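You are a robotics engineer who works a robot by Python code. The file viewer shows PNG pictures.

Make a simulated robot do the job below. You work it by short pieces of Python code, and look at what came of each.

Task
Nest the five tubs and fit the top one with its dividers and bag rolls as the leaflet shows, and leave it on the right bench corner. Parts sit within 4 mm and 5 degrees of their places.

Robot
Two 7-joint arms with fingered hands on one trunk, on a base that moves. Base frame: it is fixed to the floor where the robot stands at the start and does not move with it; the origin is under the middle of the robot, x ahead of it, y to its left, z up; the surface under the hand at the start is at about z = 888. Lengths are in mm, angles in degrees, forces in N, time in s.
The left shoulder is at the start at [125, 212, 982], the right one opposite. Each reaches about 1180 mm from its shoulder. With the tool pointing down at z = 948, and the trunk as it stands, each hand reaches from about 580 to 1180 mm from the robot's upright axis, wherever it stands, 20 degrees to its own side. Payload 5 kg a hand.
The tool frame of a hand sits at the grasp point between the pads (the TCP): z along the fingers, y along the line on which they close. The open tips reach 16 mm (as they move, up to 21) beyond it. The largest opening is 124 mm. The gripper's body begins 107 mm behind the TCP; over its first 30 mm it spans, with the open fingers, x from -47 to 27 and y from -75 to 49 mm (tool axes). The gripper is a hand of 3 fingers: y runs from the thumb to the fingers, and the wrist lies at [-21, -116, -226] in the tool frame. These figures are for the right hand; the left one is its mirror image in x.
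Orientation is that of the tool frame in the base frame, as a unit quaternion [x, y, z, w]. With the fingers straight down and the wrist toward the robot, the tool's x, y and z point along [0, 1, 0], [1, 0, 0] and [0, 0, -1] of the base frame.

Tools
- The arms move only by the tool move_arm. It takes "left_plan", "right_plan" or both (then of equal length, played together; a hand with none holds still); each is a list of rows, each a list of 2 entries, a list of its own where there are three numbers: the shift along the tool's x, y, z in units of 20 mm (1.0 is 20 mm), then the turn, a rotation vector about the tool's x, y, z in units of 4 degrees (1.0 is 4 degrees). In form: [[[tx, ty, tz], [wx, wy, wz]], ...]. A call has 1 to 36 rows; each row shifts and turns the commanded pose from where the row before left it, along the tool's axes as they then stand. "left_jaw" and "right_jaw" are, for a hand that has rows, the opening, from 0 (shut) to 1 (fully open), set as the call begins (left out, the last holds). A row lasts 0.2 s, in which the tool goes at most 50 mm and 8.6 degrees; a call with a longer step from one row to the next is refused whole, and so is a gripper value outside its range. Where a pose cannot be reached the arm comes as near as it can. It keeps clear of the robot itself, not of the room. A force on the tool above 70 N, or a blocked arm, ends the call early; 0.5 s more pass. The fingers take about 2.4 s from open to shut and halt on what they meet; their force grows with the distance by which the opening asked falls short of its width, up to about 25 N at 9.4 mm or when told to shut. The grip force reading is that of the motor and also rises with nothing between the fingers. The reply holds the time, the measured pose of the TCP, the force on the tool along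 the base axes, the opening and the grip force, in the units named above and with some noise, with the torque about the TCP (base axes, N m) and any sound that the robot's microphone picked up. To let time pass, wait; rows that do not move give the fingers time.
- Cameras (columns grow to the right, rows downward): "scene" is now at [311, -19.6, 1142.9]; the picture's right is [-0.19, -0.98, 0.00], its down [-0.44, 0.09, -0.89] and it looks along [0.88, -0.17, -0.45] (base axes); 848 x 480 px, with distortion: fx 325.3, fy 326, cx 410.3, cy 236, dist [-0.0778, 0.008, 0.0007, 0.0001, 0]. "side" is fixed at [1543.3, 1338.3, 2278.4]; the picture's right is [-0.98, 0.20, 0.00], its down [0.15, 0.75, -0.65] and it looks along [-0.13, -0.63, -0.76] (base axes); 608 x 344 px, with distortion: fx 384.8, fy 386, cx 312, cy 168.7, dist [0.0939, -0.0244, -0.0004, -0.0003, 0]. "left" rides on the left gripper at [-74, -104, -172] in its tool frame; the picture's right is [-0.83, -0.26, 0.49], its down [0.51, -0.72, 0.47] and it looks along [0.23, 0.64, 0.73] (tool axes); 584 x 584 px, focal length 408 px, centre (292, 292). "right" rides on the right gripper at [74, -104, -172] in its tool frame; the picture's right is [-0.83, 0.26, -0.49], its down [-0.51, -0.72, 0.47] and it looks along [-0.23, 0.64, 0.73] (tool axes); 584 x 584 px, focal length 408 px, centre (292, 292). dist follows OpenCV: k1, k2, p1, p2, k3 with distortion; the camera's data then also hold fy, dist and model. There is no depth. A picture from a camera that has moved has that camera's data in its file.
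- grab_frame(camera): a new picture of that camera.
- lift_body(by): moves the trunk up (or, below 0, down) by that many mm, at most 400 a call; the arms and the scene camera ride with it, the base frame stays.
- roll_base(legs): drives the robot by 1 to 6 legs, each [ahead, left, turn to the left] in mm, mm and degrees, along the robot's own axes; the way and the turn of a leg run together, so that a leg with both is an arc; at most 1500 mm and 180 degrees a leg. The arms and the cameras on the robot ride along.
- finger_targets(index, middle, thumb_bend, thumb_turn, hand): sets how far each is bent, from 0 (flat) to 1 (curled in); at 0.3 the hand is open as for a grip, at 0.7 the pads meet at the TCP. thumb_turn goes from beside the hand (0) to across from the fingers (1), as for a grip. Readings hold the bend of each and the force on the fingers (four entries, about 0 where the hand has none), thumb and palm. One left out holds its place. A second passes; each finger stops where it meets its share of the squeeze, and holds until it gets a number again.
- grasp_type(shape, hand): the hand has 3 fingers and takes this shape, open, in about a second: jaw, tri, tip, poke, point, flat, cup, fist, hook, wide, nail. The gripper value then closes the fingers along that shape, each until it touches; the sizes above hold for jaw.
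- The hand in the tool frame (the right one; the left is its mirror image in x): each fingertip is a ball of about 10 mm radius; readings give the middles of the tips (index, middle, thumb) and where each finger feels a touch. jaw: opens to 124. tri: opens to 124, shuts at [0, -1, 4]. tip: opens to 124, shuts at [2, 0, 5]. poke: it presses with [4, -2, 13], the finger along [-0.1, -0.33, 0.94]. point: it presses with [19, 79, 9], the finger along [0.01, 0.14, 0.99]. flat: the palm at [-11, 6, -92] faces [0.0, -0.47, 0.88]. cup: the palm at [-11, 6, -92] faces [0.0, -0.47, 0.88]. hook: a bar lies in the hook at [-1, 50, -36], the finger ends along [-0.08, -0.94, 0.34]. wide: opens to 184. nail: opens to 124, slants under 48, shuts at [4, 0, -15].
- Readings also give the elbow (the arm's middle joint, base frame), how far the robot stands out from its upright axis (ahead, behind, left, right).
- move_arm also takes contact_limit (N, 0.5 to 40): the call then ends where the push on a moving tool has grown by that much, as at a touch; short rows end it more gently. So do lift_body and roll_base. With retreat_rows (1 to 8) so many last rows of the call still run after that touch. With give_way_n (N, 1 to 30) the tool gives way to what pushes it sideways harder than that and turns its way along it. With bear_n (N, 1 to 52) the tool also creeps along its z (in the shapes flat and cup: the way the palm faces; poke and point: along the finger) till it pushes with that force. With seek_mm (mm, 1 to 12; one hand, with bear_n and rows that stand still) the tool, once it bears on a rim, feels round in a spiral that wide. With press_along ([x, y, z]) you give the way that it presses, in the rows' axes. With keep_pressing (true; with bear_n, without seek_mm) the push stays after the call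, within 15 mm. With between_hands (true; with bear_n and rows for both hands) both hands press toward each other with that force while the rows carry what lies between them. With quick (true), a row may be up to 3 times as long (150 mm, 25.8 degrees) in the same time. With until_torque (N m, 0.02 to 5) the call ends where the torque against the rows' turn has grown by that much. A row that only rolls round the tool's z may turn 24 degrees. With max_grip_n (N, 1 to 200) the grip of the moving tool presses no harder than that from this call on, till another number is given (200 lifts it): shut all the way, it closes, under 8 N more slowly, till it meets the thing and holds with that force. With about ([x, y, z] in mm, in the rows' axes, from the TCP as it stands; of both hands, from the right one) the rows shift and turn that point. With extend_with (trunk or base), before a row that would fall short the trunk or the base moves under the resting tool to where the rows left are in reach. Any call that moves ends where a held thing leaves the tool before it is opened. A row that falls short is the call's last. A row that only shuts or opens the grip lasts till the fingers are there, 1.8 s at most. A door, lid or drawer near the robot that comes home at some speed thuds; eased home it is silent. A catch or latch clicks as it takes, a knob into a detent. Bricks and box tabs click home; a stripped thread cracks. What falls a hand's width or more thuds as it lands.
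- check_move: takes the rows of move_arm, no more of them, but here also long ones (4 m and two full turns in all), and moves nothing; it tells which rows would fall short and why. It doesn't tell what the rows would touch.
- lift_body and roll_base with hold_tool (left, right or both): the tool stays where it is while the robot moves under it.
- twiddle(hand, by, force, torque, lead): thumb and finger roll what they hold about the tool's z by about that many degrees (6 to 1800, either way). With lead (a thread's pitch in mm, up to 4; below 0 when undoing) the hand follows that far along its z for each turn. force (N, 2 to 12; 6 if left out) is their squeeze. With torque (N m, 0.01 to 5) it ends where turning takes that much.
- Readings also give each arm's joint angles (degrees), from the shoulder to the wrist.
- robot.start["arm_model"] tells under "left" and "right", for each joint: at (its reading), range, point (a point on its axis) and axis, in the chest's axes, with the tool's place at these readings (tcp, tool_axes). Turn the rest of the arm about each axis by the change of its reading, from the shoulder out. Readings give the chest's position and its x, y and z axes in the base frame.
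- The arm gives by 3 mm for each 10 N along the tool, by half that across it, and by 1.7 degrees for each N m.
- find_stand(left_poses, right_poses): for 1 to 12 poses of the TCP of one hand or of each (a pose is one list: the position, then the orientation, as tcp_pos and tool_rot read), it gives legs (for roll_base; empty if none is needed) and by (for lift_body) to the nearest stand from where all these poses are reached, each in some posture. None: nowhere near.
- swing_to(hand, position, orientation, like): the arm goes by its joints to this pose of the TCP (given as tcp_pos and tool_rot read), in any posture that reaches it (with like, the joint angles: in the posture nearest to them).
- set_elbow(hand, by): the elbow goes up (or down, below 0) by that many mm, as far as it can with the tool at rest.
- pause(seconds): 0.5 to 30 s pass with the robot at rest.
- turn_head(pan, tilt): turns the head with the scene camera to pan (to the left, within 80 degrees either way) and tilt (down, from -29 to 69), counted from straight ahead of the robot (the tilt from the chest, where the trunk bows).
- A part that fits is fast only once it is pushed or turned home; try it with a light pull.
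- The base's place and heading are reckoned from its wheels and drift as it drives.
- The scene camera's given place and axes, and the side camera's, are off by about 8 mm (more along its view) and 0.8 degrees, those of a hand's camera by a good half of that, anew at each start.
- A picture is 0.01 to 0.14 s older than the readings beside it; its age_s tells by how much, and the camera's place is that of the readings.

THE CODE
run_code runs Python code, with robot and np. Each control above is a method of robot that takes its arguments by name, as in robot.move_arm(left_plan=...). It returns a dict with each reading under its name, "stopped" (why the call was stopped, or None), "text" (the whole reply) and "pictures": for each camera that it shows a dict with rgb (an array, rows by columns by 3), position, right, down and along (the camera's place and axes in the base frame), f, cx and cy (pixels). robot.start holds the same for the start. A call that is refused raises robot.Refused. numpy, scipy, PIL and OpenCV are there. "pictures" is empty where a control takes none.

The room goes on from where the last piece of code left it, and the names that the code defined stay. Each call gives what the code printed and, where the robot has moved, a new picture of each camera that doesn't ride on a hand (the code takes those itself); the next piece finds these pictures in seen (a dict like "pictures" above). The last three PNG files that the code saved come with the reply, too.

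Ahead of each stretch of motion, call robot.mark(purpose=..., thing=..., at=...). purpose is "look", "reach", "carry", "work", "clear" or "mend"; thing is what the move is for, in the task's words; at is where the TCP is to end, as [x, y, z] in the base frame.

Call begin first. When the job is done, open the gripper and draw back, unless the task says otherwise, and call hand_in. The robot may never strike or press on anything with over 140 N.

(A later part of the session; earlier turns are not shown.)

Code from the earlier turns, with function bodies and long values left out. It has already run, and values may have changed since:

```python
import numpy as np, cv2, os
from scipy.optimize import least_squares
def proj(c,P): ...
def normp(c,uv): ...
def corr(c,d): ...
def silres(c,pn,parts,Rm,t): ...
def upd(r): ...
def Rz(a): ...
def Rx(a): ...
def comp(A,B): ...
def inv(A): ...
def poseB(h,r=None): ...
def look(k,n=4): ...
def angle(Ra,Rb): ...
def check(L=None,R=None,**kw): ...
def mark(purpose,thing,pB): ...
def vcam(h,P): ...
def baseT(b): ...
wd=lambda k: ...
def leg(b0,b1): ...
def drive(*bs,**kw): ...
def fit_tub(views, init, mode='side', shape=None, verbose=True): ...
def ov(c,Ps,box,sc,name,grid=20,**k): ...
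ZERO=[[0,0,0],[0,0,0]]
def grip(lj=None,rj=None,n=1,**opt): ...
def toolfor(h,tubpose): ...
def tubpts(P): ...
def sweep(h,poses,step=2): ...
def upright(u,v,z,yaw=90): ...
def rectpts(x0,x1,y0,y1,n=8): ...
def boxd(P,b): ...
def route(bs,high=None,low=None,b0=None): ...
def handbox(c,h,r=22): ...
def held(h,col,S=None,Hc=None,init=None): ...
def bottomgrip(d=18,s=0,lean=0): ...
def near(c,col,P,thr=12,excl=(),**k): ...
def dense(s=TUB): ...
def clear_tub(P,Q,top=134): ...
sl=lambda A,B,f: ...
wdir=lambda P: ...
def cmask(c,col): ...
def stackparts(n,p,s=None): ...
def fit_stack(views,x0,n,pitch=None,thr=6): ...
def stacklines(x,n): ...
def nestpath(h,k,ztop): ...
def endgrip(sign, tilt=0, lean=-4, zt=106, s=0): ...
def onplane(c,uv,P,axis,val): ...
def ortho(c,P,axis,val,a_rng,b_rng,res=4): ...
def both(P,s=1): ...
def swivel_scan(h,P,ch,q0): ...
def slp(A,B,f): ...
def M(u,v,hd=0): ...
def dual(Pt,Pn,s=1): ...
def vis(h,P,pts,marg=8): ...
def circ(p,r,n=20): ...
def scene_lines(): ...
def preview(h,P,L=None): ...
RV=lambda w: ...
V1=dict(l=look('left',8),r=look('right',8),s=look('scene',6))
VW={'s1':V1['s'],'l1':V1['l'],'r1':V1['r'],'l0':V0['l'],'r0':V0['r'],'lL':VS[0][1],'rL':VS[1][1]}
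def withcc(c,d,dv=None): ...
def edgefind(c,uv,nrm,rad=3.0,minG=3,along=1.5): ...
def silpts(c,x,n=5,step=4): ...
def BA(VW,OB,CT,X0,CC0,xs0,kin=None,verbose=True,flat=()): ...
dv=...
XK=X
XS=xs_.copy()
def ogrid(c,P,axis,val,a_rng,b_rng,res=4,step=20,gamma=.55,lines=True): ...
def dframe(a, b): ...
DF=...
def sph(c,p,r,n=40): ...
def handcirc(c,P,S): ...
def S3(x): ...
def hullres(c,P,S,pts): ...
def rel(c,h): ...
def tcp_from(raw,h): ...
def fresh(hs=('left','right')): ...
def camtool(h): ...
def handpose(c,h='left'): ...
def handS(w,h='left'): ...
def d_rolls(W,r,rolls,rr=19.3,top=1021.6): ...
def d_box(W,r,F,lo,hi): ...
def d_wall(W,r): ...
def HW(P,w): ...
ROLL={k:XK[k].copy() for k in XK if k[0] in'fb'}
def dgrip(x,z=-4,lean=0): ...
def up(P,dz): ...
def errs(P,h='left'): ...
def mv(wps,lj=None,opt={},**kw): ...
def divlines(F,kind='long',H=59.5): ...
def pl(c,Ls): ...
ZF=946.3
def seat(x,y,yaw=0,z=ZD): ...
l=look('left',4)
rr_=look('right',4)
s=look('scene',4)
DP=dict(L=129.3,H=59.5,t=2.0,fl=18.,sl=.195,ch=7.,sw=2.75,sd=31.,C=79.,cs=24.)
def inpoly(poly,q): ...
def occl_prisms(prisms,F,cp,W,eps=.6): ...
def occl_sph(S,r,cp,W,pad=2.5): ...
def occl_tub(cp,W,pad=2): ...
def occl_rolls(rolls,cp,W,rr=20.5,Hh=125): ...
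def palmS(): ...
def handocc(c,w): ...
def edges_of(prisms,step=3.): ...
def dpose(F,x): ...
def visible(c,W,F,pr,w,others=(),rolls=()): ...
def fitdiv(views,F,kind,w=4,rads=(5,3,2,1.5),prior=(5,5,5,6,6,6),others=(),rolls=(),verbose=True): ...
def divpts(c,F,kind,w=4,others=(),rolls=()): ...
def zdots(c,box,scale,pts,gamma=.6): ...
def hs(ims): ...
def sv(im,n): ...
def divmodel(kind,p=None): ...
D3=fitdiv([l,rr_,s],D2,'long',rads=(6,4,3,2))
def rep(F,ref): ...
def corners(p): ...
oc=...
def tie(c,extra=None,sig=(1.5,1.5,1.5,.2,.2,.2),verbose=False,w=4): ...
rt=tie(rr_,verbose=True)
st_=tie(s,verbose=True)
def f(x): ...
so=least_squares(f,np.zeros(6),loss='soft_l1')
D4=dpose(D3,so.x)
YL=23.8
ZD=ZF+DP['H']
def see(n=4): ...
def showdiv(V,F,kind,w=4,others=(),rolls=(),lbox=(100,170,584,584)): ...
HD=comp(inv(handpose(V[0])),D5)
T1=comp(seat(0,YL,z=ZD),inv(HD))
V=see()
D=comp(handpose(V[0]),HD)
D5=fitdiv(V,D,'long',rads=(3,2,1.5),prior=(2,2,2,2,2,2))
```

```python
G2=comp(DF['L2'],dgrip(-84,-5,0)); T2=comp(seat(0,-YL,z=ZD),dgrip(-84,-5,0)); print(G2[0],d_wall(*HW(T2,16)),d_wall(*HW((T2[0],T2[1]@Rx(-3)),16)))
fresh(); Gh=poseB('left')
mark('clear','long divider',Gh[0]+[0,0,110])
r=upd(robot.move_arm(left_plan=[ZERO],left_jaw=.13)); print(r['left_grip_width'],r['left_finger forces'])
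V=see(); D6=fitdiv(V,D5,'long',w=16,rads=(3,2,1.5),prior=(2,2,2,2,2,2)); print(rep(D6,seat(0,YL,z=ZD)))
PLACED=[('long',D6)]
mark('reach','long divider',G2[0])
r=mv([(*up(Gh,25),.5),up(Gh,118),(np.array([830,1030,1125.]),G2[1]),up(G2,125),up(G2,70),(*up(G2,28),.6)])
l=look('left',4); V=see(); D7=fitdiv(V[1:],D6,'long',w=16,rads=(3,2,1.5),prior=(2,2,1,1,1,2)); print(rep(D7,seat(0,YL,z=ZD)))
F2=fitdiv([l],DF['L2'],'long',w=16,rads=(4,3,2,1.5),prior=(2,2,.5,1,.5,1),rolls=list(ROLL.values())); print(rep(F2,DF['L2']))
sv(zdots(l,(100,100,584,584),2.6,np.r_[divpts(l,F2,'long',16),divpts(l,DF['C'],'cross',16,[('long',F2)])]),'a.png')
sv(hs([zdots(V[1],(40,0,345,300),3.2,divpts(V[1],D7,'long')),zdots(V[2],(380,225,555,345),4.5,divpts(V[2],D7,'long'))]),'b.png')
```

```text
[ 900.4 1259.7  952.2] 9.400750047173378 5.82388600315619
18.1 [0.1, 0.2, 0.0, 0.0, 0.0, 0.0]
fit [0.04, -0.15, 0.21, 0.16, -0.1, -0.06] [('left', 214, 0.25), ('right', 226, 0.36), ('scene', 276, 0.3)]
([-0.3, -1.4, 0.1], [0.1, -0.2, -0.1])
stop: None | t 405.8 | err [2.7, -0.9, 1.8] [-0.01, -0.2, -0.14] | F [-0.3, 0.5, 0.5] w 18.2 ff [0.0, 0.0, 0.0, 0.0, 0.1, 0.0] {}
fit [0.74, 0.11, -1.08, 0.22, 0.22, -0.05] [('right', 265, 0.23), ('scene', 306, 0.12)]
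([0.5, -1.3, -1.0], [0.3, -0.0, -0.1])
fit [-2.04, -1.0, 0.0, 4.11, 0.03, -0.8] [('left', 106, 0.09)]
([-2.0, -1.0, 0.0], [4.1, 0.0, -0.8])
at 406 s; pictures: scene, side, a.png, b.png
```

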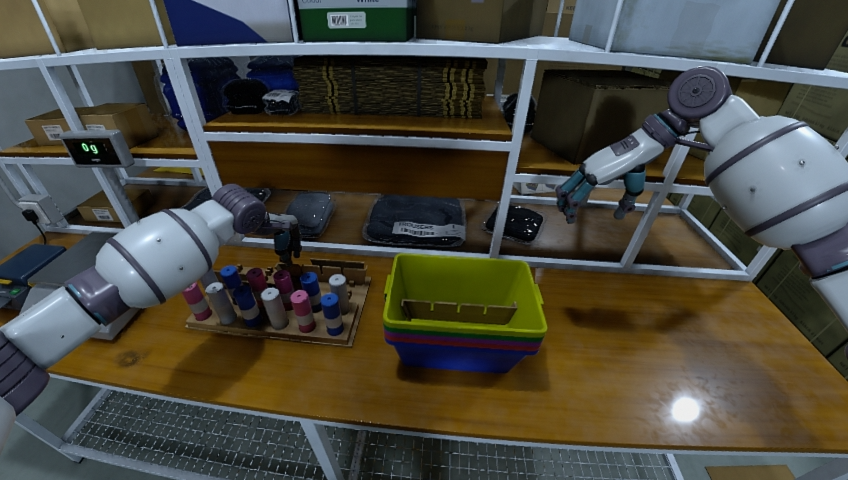

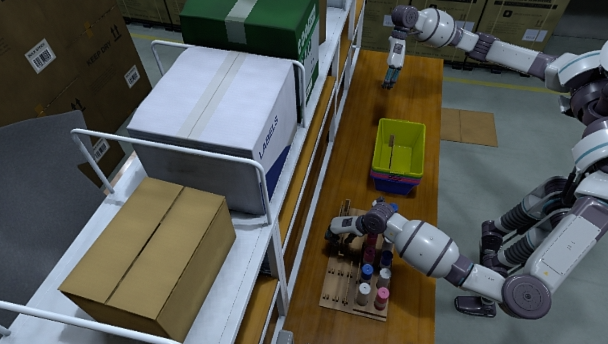

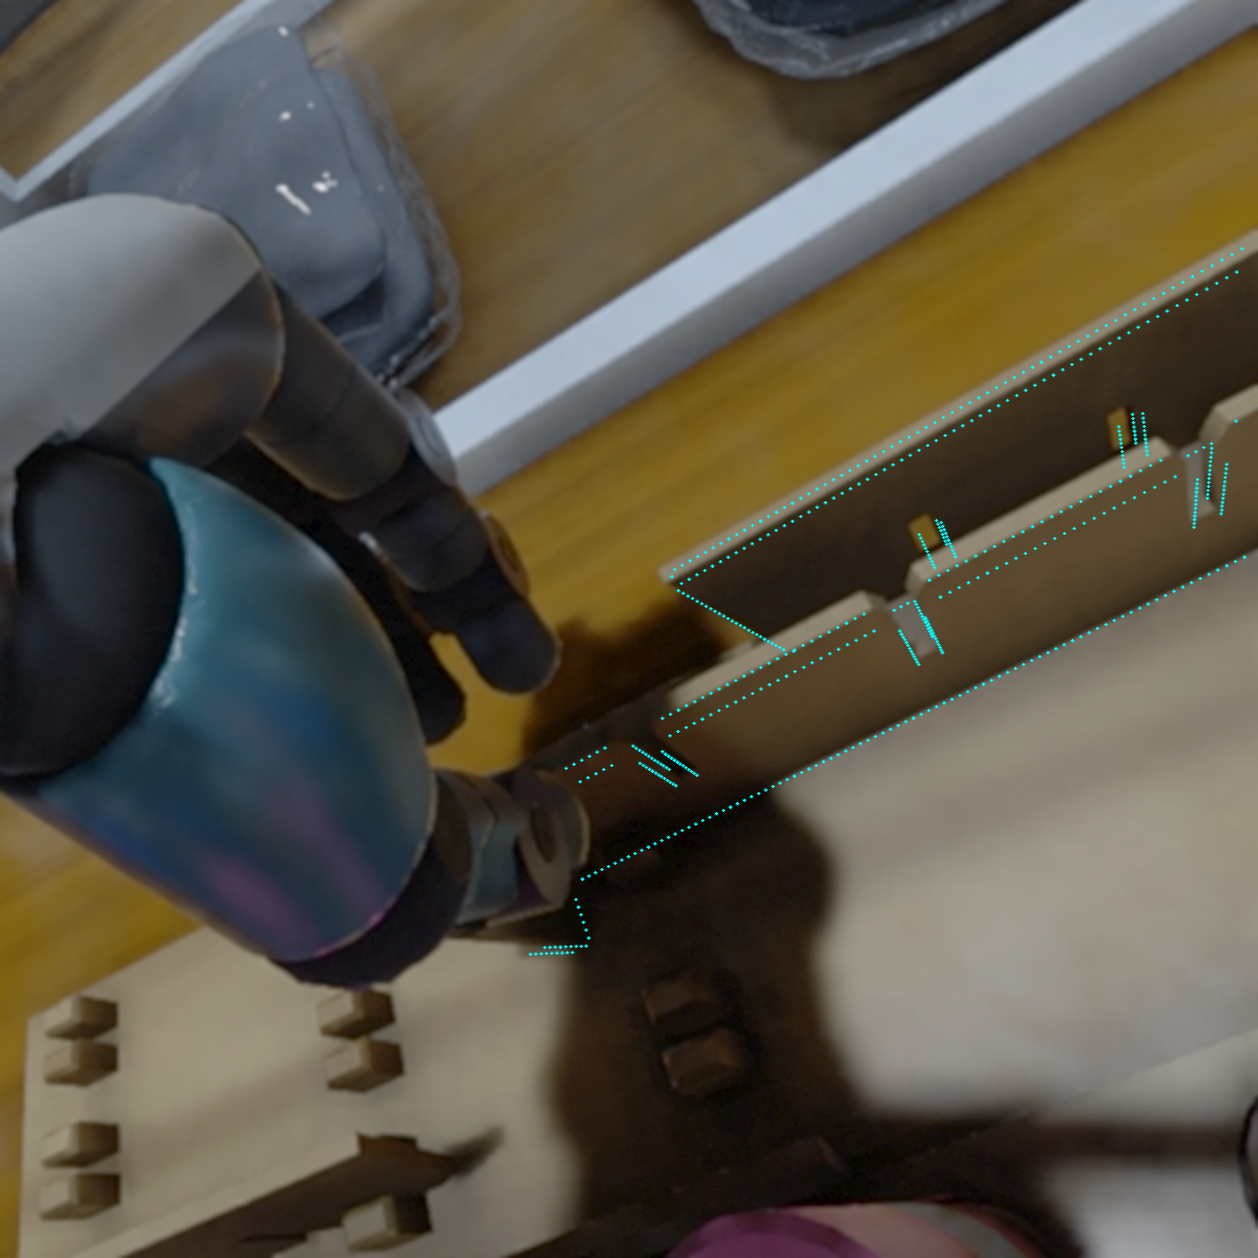

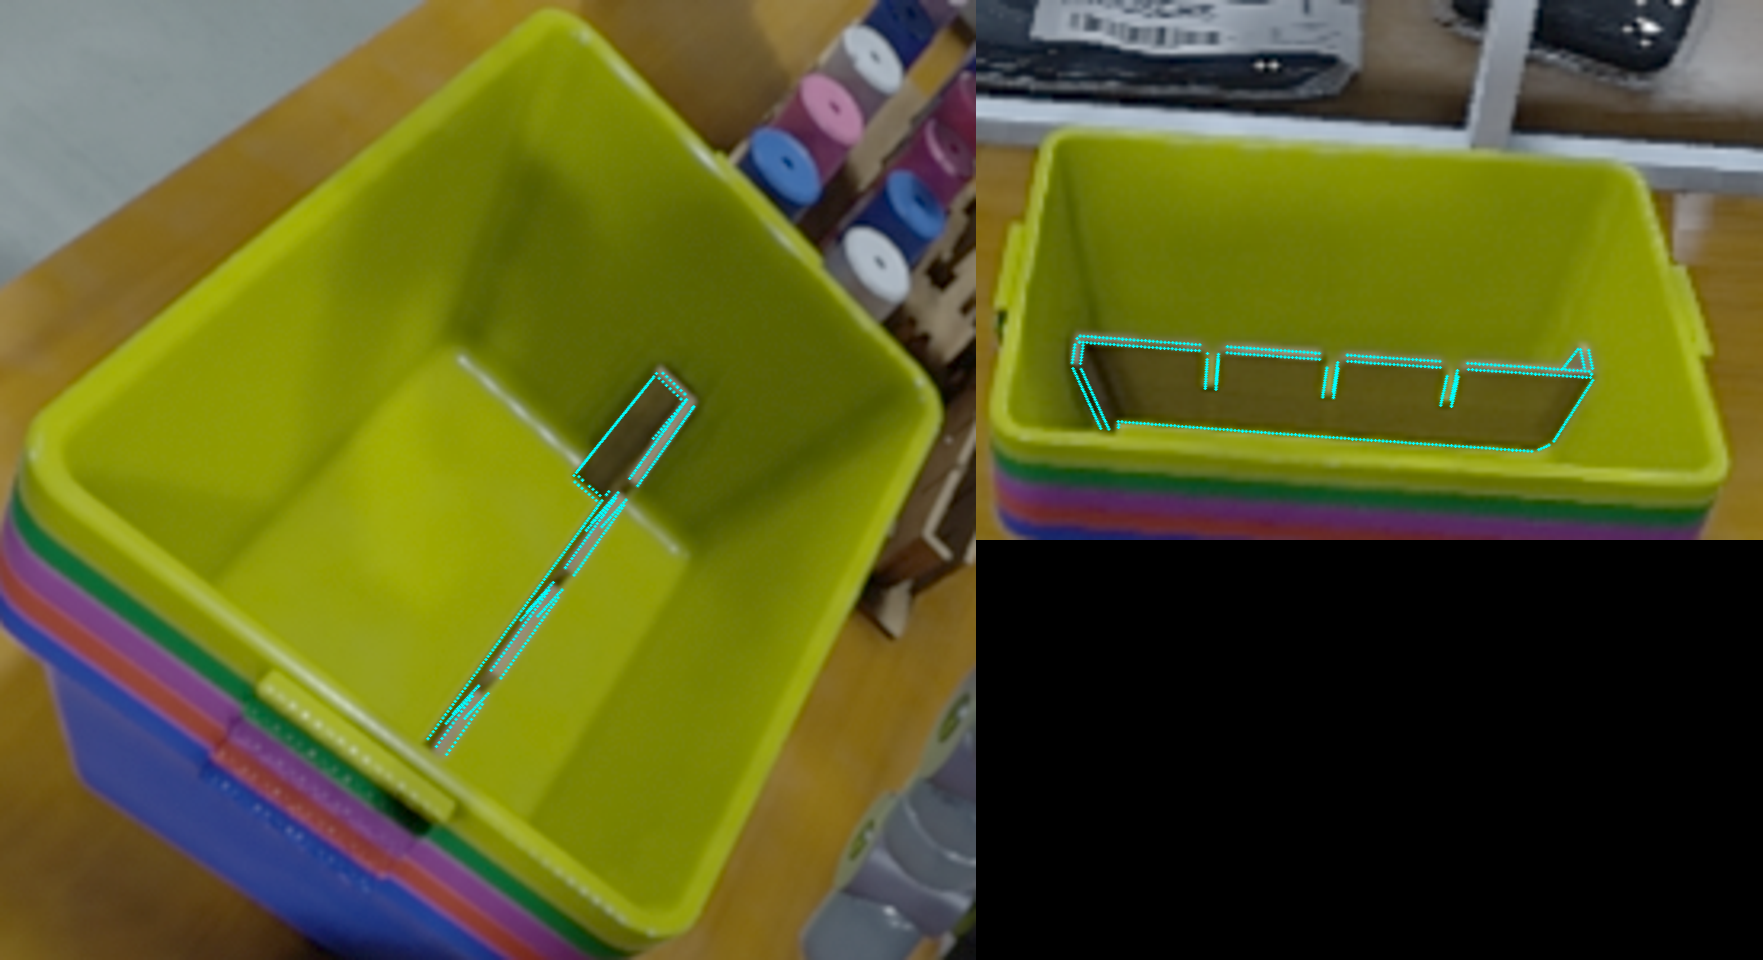

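```python
VW['l4']=l
ims=[ogrid(c_,DF['L1'],2,0,(-250,140),(90,-45),4,10) for c_ in (VW['l2'],l)]
sv(np.vstack(ims),'a.png')
F0=(DF['L2'][0]+DF['L2'][1]@np.array([-1.5,1.8,0]),DF['L1'][1])
F2=fitdiv([l,VW['l2'],VW['l1']],F0,'long',w=16,rads=(2,1.5),prior=(2,2,.3,.5,.2,1),rolls=list(ROLL.values())); print(rep(F2,DF['L1']))
FC=fitdiv([l,VW['l2'],VW['l1']],(DF['C'][0]+DF['C'][1]@np.array([-1.5,1,0]),DF['L1'][1]),'cross',w=16,rads=(3,2,1.5),prior=(2,2,.3,.5,.2,1),others=[('long',F2)]); print(rep(FC,DF['L1']))
sv(zdots(l,(250,170,584,504),3.6,np.r_[divpts(l,F2,'long',16),divpts(l,FC,'cross',16,[('long',F2)])]),'b.png')
```

```text
fit [-0.08, 0.64, -0.01, 0.02, -0.01, -0.04] [('left', 60, 0.67), ('left', 177, 0.32), ('left', 227, 0.73)]
([-0.3, 48.1, -0.0], [0.0, -0.0, -0.0])
fit [0.55, 0.32, 0.0, -0.0, -0.04, 0.19] [('left', 120, 0.47), ('left', 126, 0.31), ('left', 140, 0.82)]
([37.6, 78.0, -0.5], [-0.0, -0.0, 0.2])
at 406 s; pictures: a.png, b.png
```

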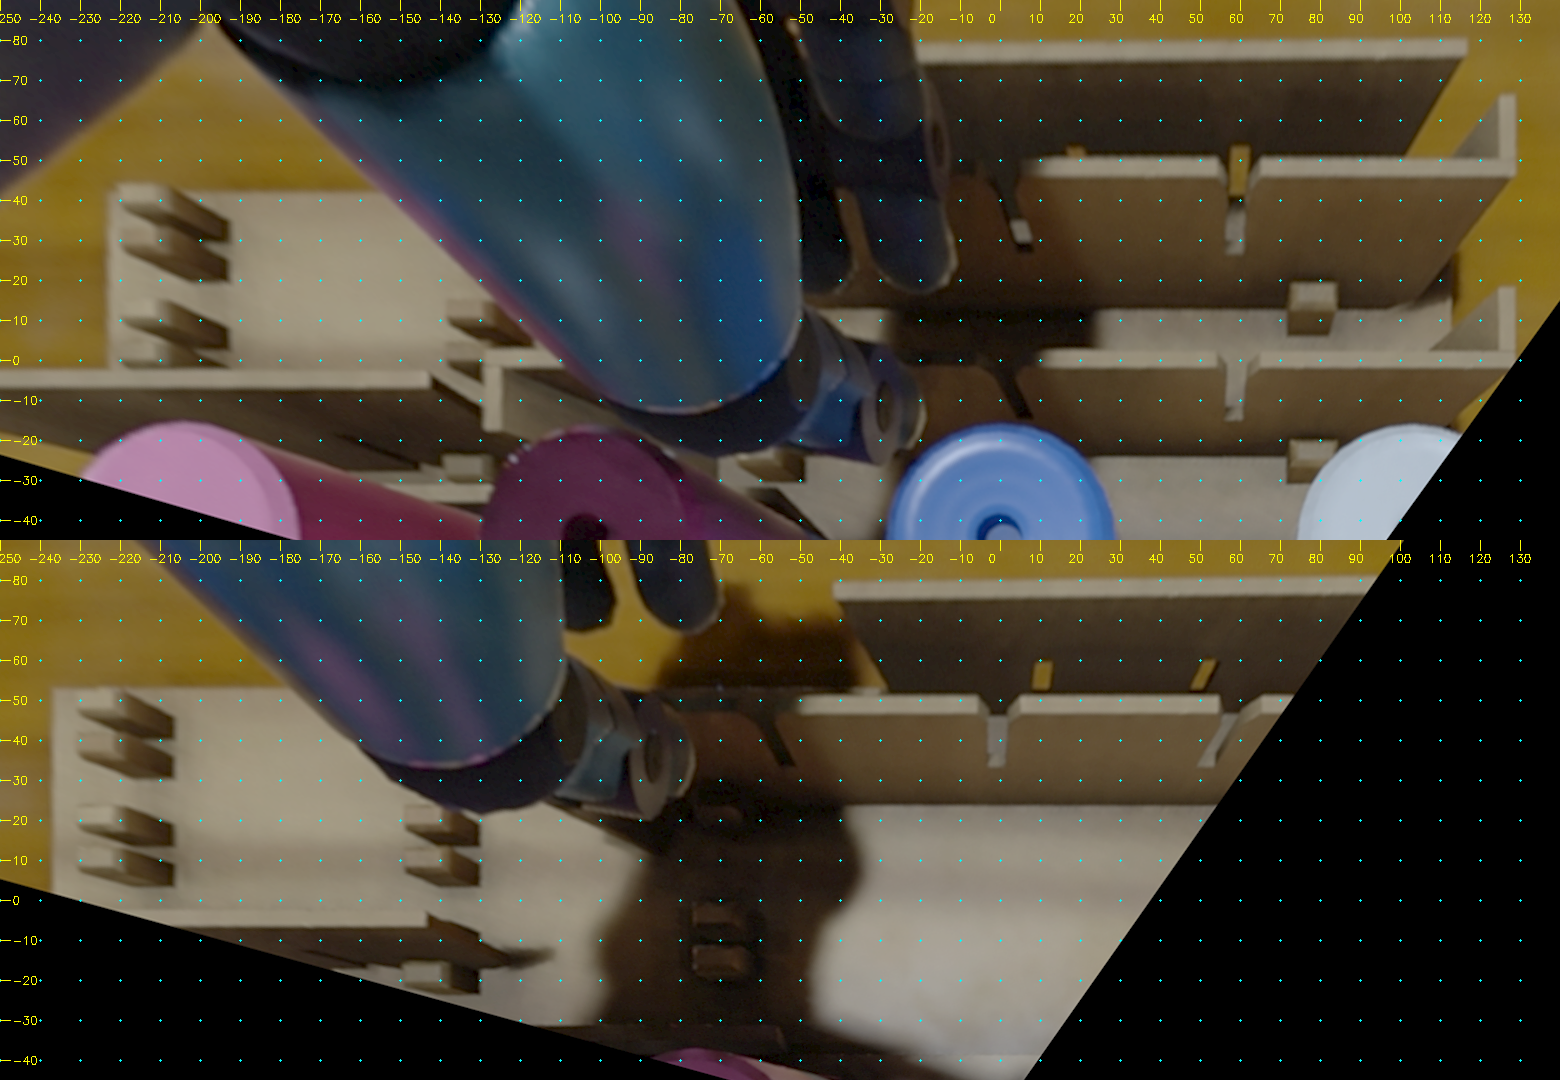

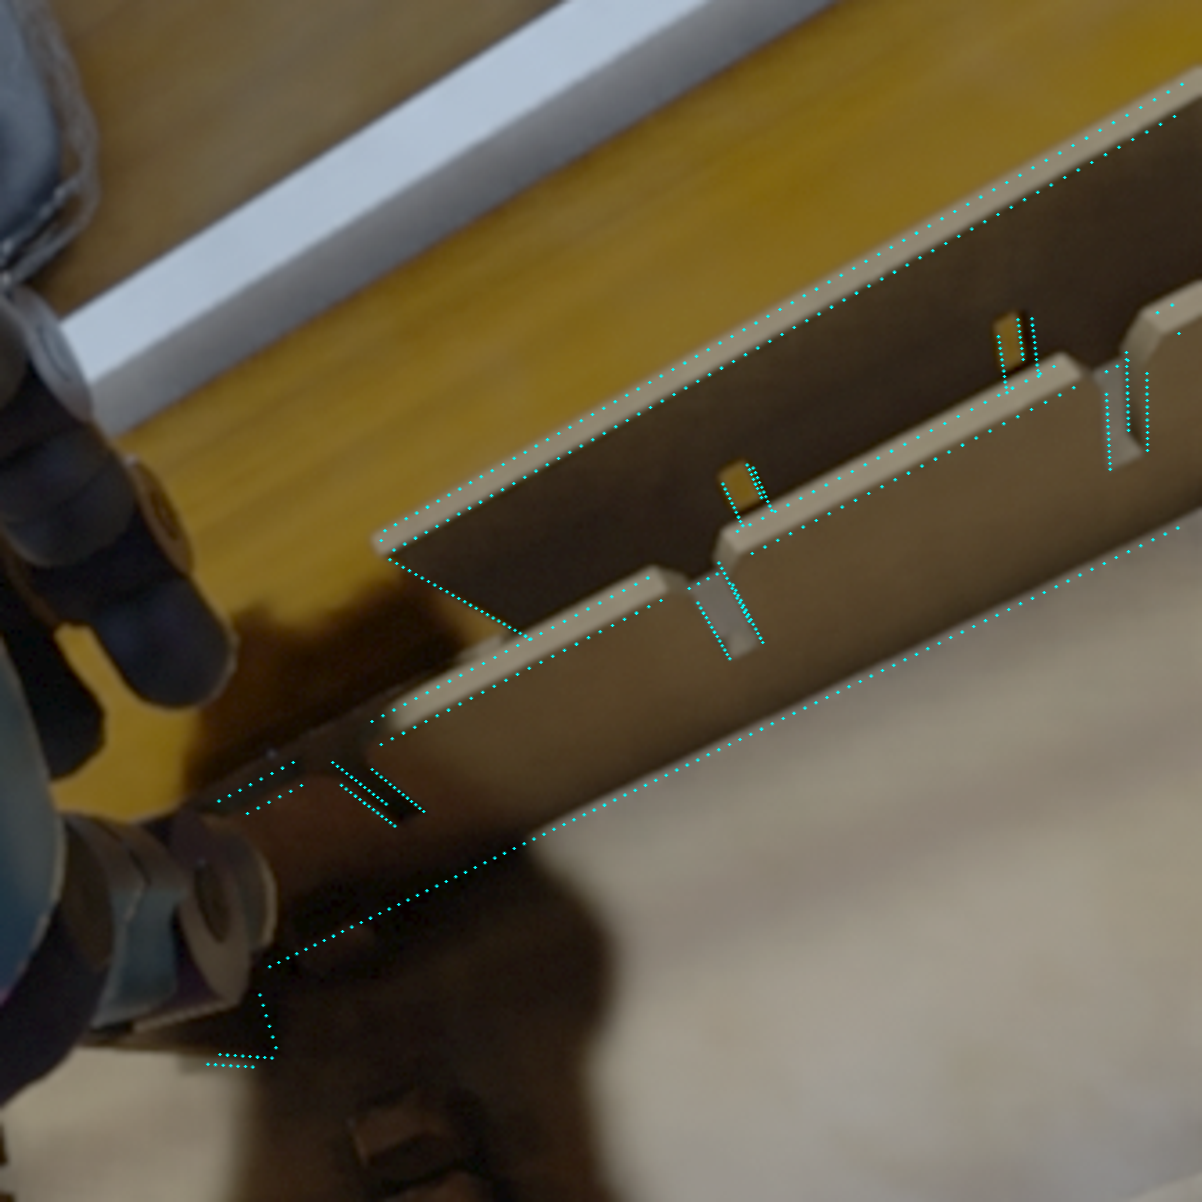

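```python
DF['L2']=comp(DF['L1'],(np.array([-.5,48.7,0]),np.eye(3))); DF['C']=comp(DF['L1'],(np.array([37.3,78.3,0]),np.eye(3)))
G2=comp(DF['L2'],dgrip(-84,-5.5,0))
r=mv([G2],v=9,blend=0,opt=dict(contact_limit=3))
if not r['stopped']:
    r=grip(lj=0,n=1,max_grip_n=12); print(errs(G2))
l=look('left',4); sv(zdots(l,(100,100,584,584),2.6,np.r_[divpts(l,DF['L2'],'long',4),divpts(l,DF['C'],'cross',4,[('long',DF['L2'])])]),'a.png')
```

```text
stop: None | t 407.7 | err [-0.2, 1.1, -0.2] [-0.06, -0.15, 0.25] | F [0.5, 0.1, 0.8] w 18.2 ff [0.1, 0.0, 0.0, 0.0, 0.0, 0.1] {}
stopped: None | clock 409.2 | base [470.2, 695.5, -23.8] | out [845.0, 260.0, 671.0, 650.0] | trunk [-555.0, 9.0]
left tcpB [ 904.5 1264.1  950. ] F [1.5, 0.0, -0.2] M [-0.01, -0.03, 0.03] w 3.3 gf 12.5 ff [5.8, 4.0, 0.0, 0.0, 9.2, 0.0] q [55.9, 53.5, -50.3, 86.7, 49.0, -57.9, 28.9]
left_mean force: [0.3, -0.16, 0.02]
left_touch: [[-8.8, -0.7, 4.8], [14.6, 0.2, 4.3], [-1.2, -4.4, 1.9]]
right_mean force: [-0.16, 0.09, 0.17]
left joints allow a turn about the tool's z of: [120.0, -170.0]
left tips [[-8.8, 7.4, 4.1], [15.0, 8.8, 5.3], [-1.3, -12.0, 2.3]] bend [0.71, 0.7, 0.68, 1.0]
([-0.0, 1.2, -0.3], [-0.05, -0.18, 0.24])
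at 409 s; pictures: scene, side, a.png
```

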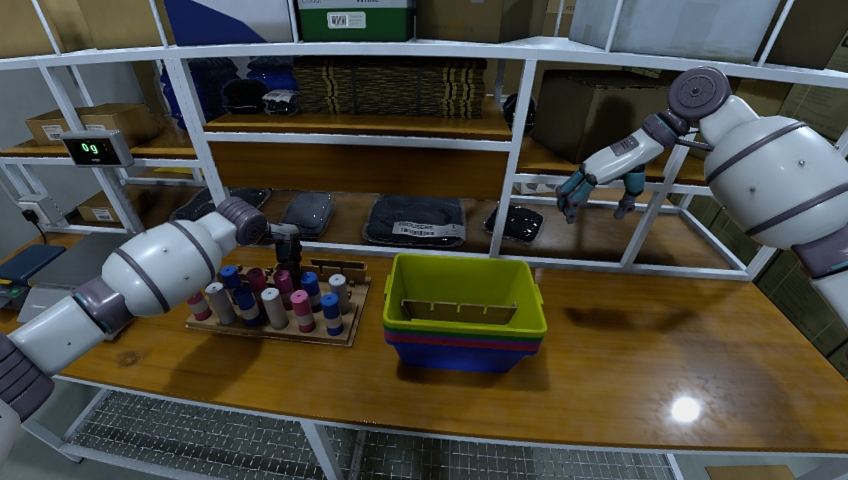

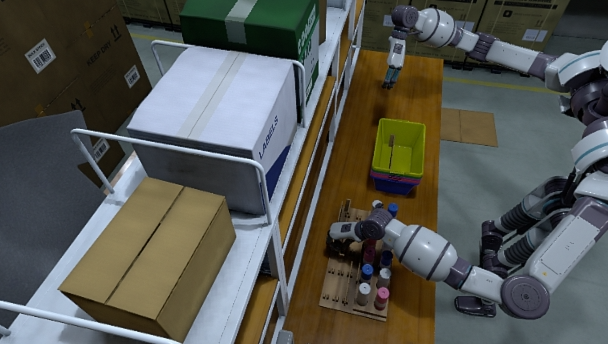

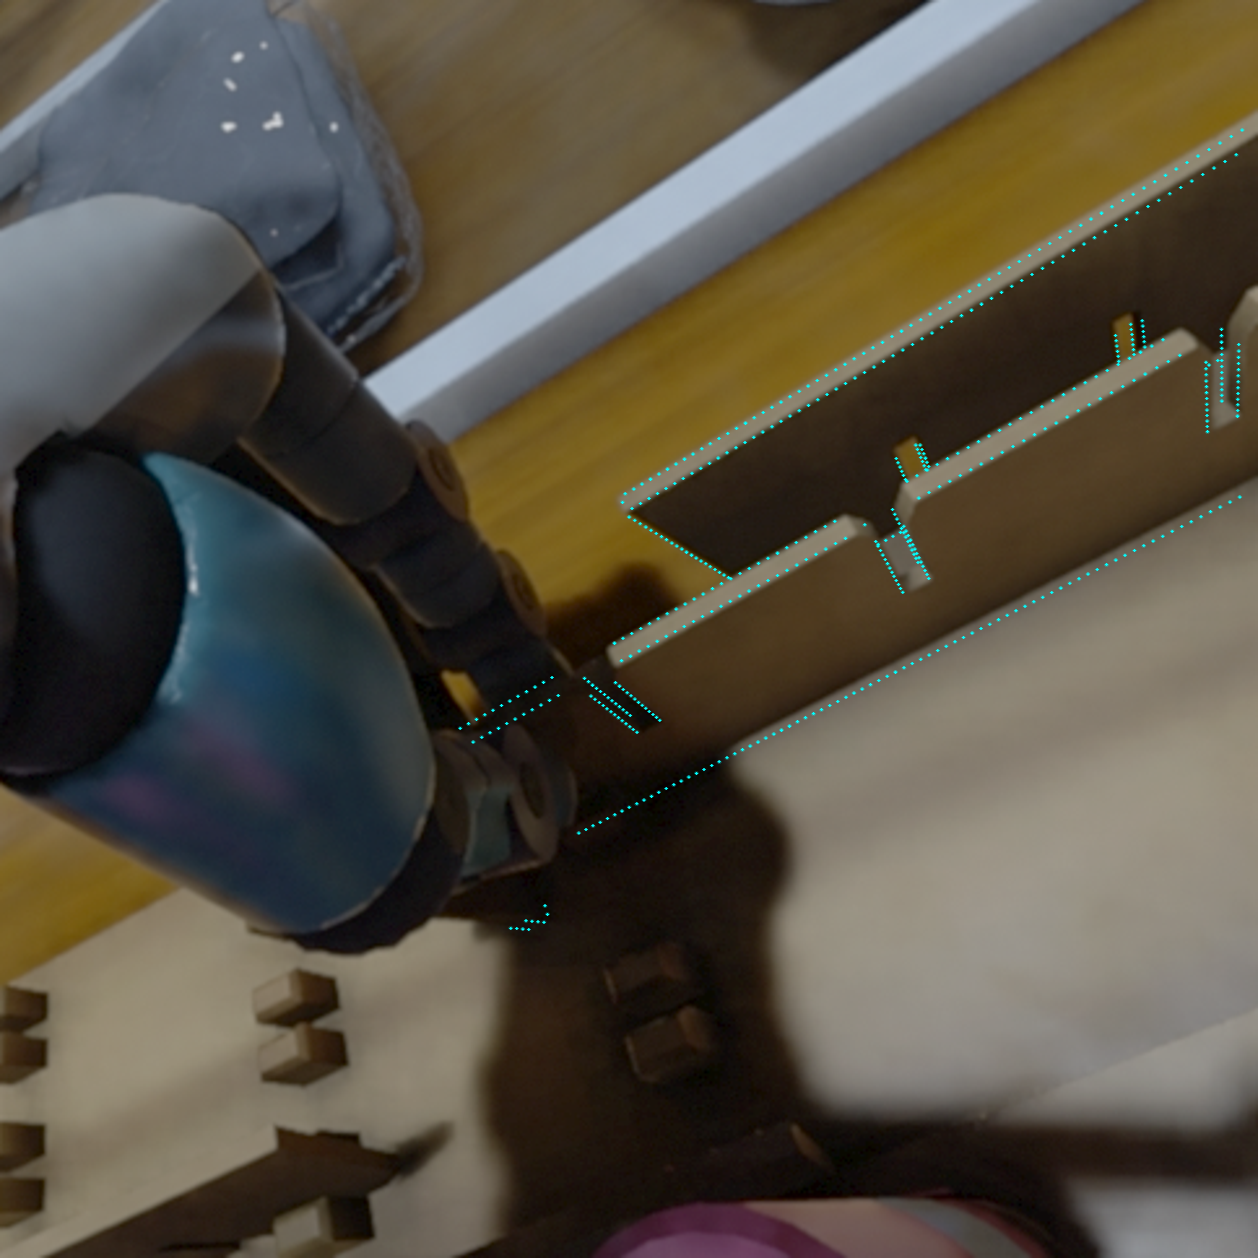

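```python
fresh(); Gh=poseB('left'); HD0=comp(inv(Gh),DF['L2'])
def yawed(P,a): return (P[0],Rz(a)@P[1])
HD=comp(inv(yawed(Gh,-3.5)),DF['L2'])
T2=comp(seat(0,-YL,z=ZD),inv(HD)); print(T2[0])
mark('carry','long divider',T2[0])
Rq=yawed(Gh,-3.5)[1]
r=mv([(Gh[0]+[0,0,17],yawed(Gh,-1.5)[1],.3),(Gh[0]+[-7,0,45],Rq,.5),(Gh[0]+[-12,0,150],Rq),(np.array([865,1205,1160.]),T2[1]),(np.array([T2[0][0]+8,T2[0][1]+12,1160]),T2[1]),(np.array([T2[0][0],T2[0][1],1120]),T2[1],.7)])
V=see(); D=comp(handpose(V[0]),HD)
showdiv(V,D,'long',others=PLACED)
```

```text
[722.6 883.7 999.7]
stop: None | t 413.1 | err [-1.4, 1.0, -0.8] [0.37, 0.47, -0.3] | F [0.8, -0.3, 0.6] w 2.5 ff [5.8, 3.3, 0.1, 0.1, 9.1, 0.0] {}
at 413 s; pictures: scene, side, a.png, b.png
```

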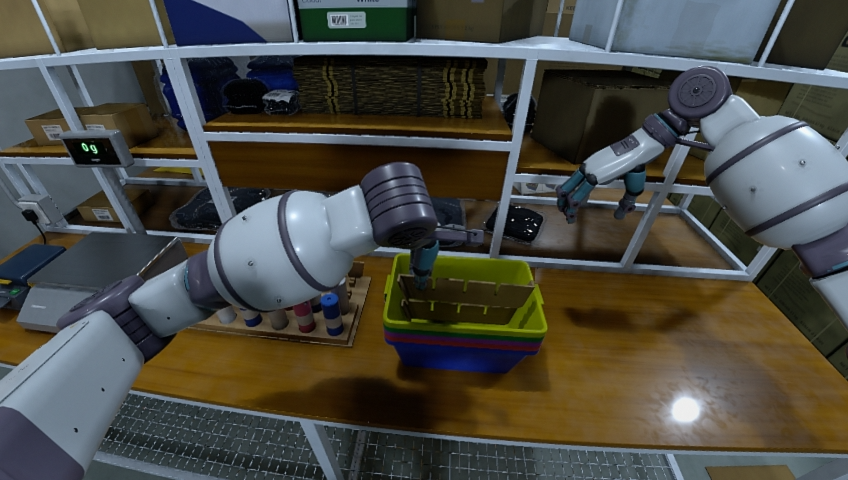

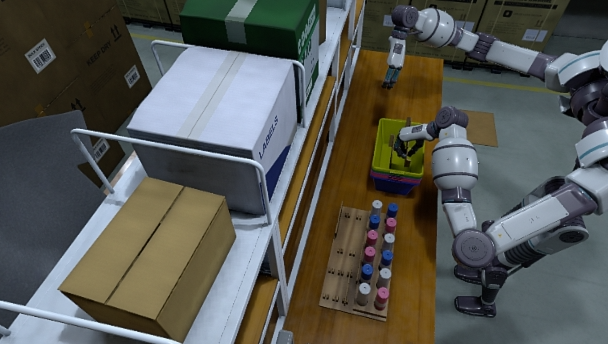

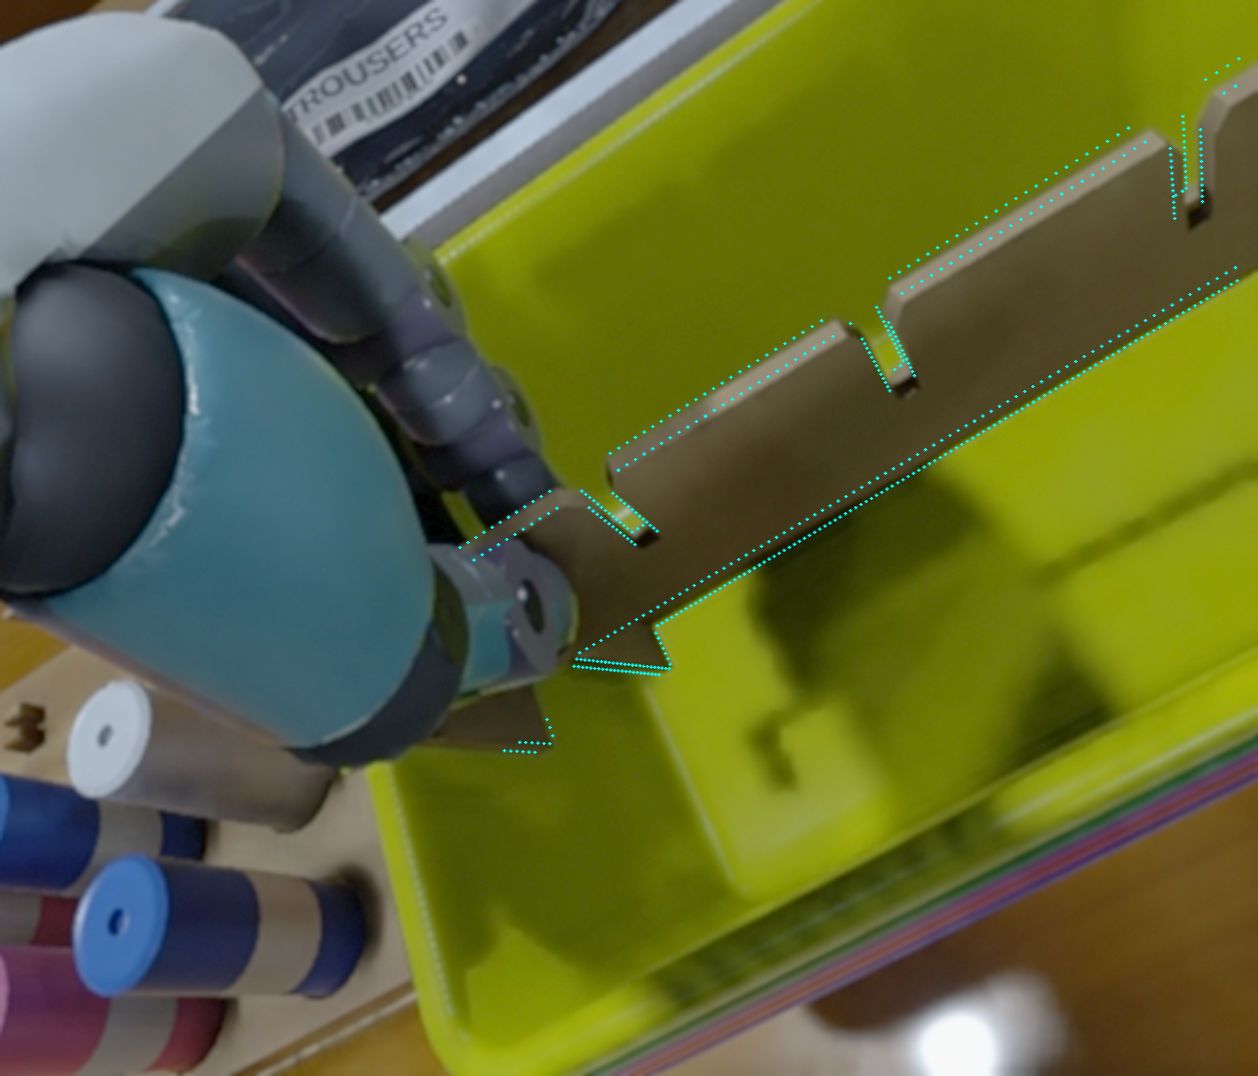

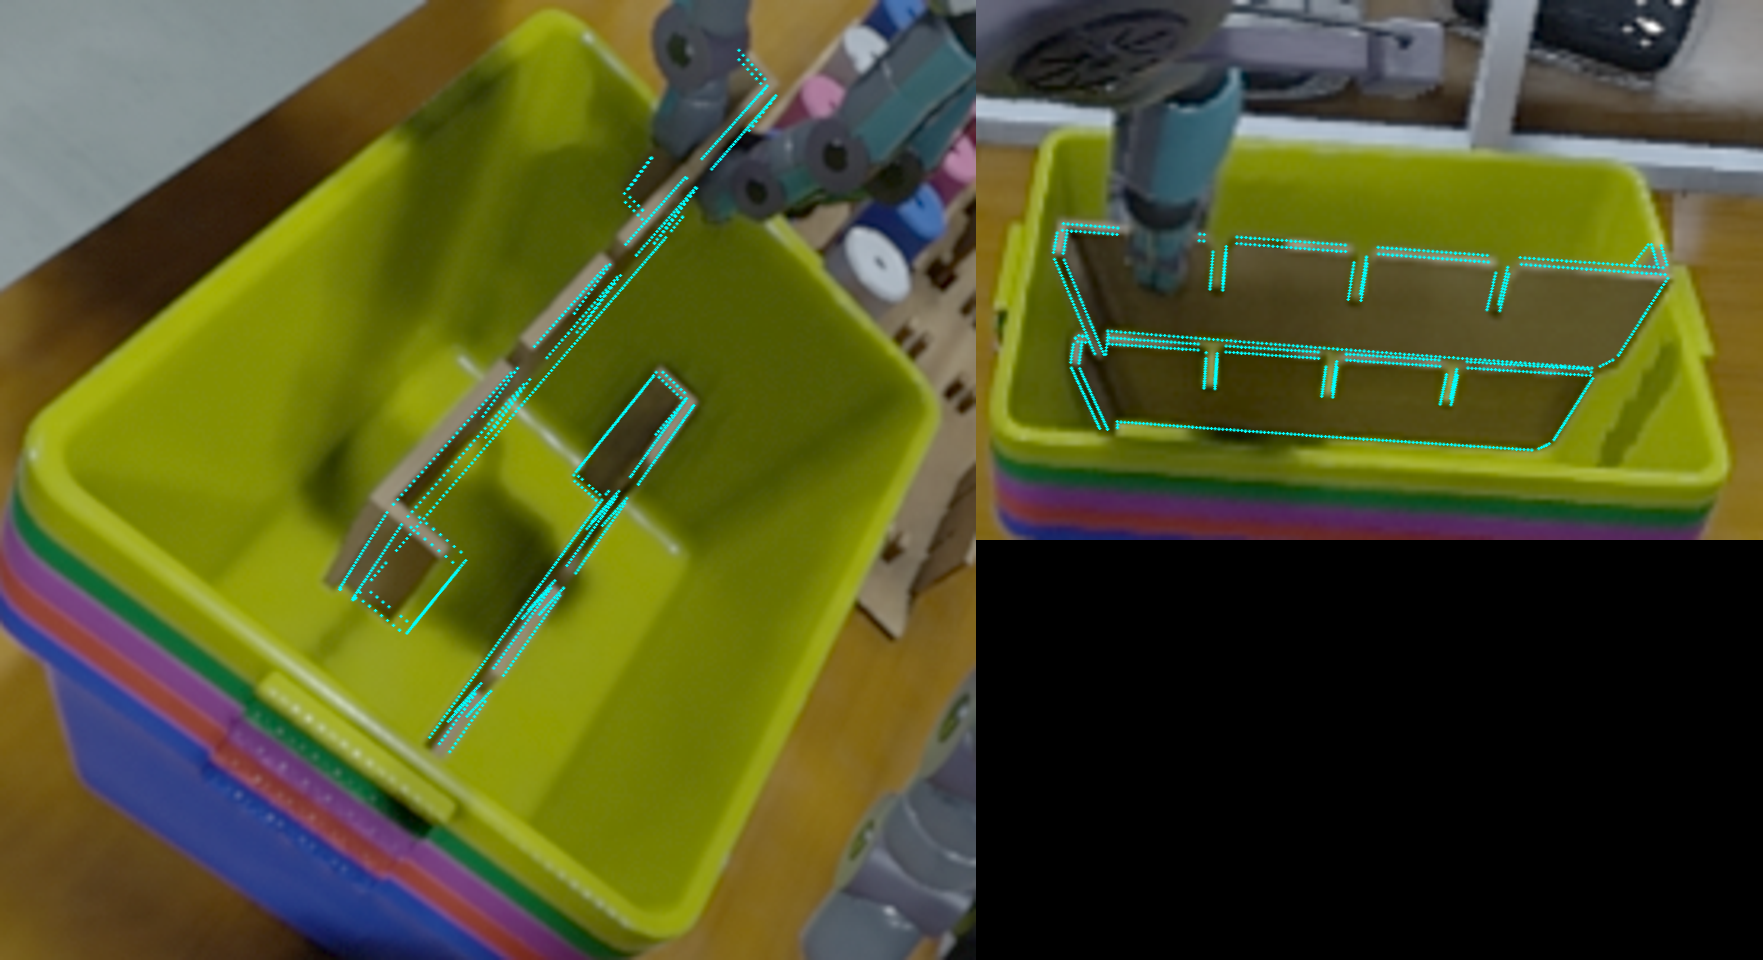

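```python
def escore(views,F,kind,w=4,others=(),rolls=()):
    pr=divmodel(kind); Pm,Tm=edges_of(pr); W=Pm@F[1].T+F[0]; out=[]
    for c in views:
        k=visible(c,W,F,pr,w,others,rolls)
        if k.sum()<5: continue
        uv=proj(c,W[k]); t=proj(c,W[k]+Tm[k]@F[1].T)-uv; t/=np.linalg.norm(t,axis=1)[:,None]; nr=np.c_[t[:,1],-t[:,0]]
        e,ok,g=edgefind(c,uv,nr,1.5,minG=3); d=np.linalg.norm(e-uv,axis=1); out.append(np.mean(ok*np.exp(-d*d/2/.6**2)*np.minimum(g/15,1)))
    return np.mean(out)
def fitmulti(views,F,kind,pivot=(0,0,0),yaws=(-2,-1,0,1,2),tilts=(-2,0,2),dys=(0,),**kw):
    res=[]; pv=np.array(pivot,float); kw2={k:v for k,v in kw.items() if k in('w','others','rolls')}
    for a in yaws:
        for b in tilts:
          for dy in dys:
            R=Rz(a)@Rx(b); F0=comp(F,(pv-R@pv+[0,dy,0],R)); res.append((escore(views,F0,kind,**kw2),F0))
    res.sort(key=lambda o:-o[0]); out=[]
    for sc,F0 in res[:5]:
        F1=fitdiv(views,F0,kind,rads=(3,2,1.5),verbose=False,**kw); out.append((escore(views,F1,kind,**kw2),F1))
    out.sort(key=lambda o:-o[0]); print('scores',[round(o[0],2) for o in out],rep(out[0][1],F)); return out[0][1]
D5=fitmulti(V,D,'long',pivot=(-84,0,-10),yaws=(-2.5,-2,-1.5,-1,-.5),prior=(3,3,3,4,3,3),others=PLACED)
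print(rep(D5,seat(0,-YL,z=ZD))); showdiv(V,D5,'long',others=PLACED)
```

```text
scores [np.float64(0.61), np.float64(0.61), np.float64(0.61), np.float64(0.61), np.float64(0.61)] ([0.6, -2.9, 1.7], [-0.3, 0.5, -0.8])
([-0.5, -4.6, 120.6], [-0.8, 0.9, -1.1])
at 413 s; pictures: a.png, b.png
```

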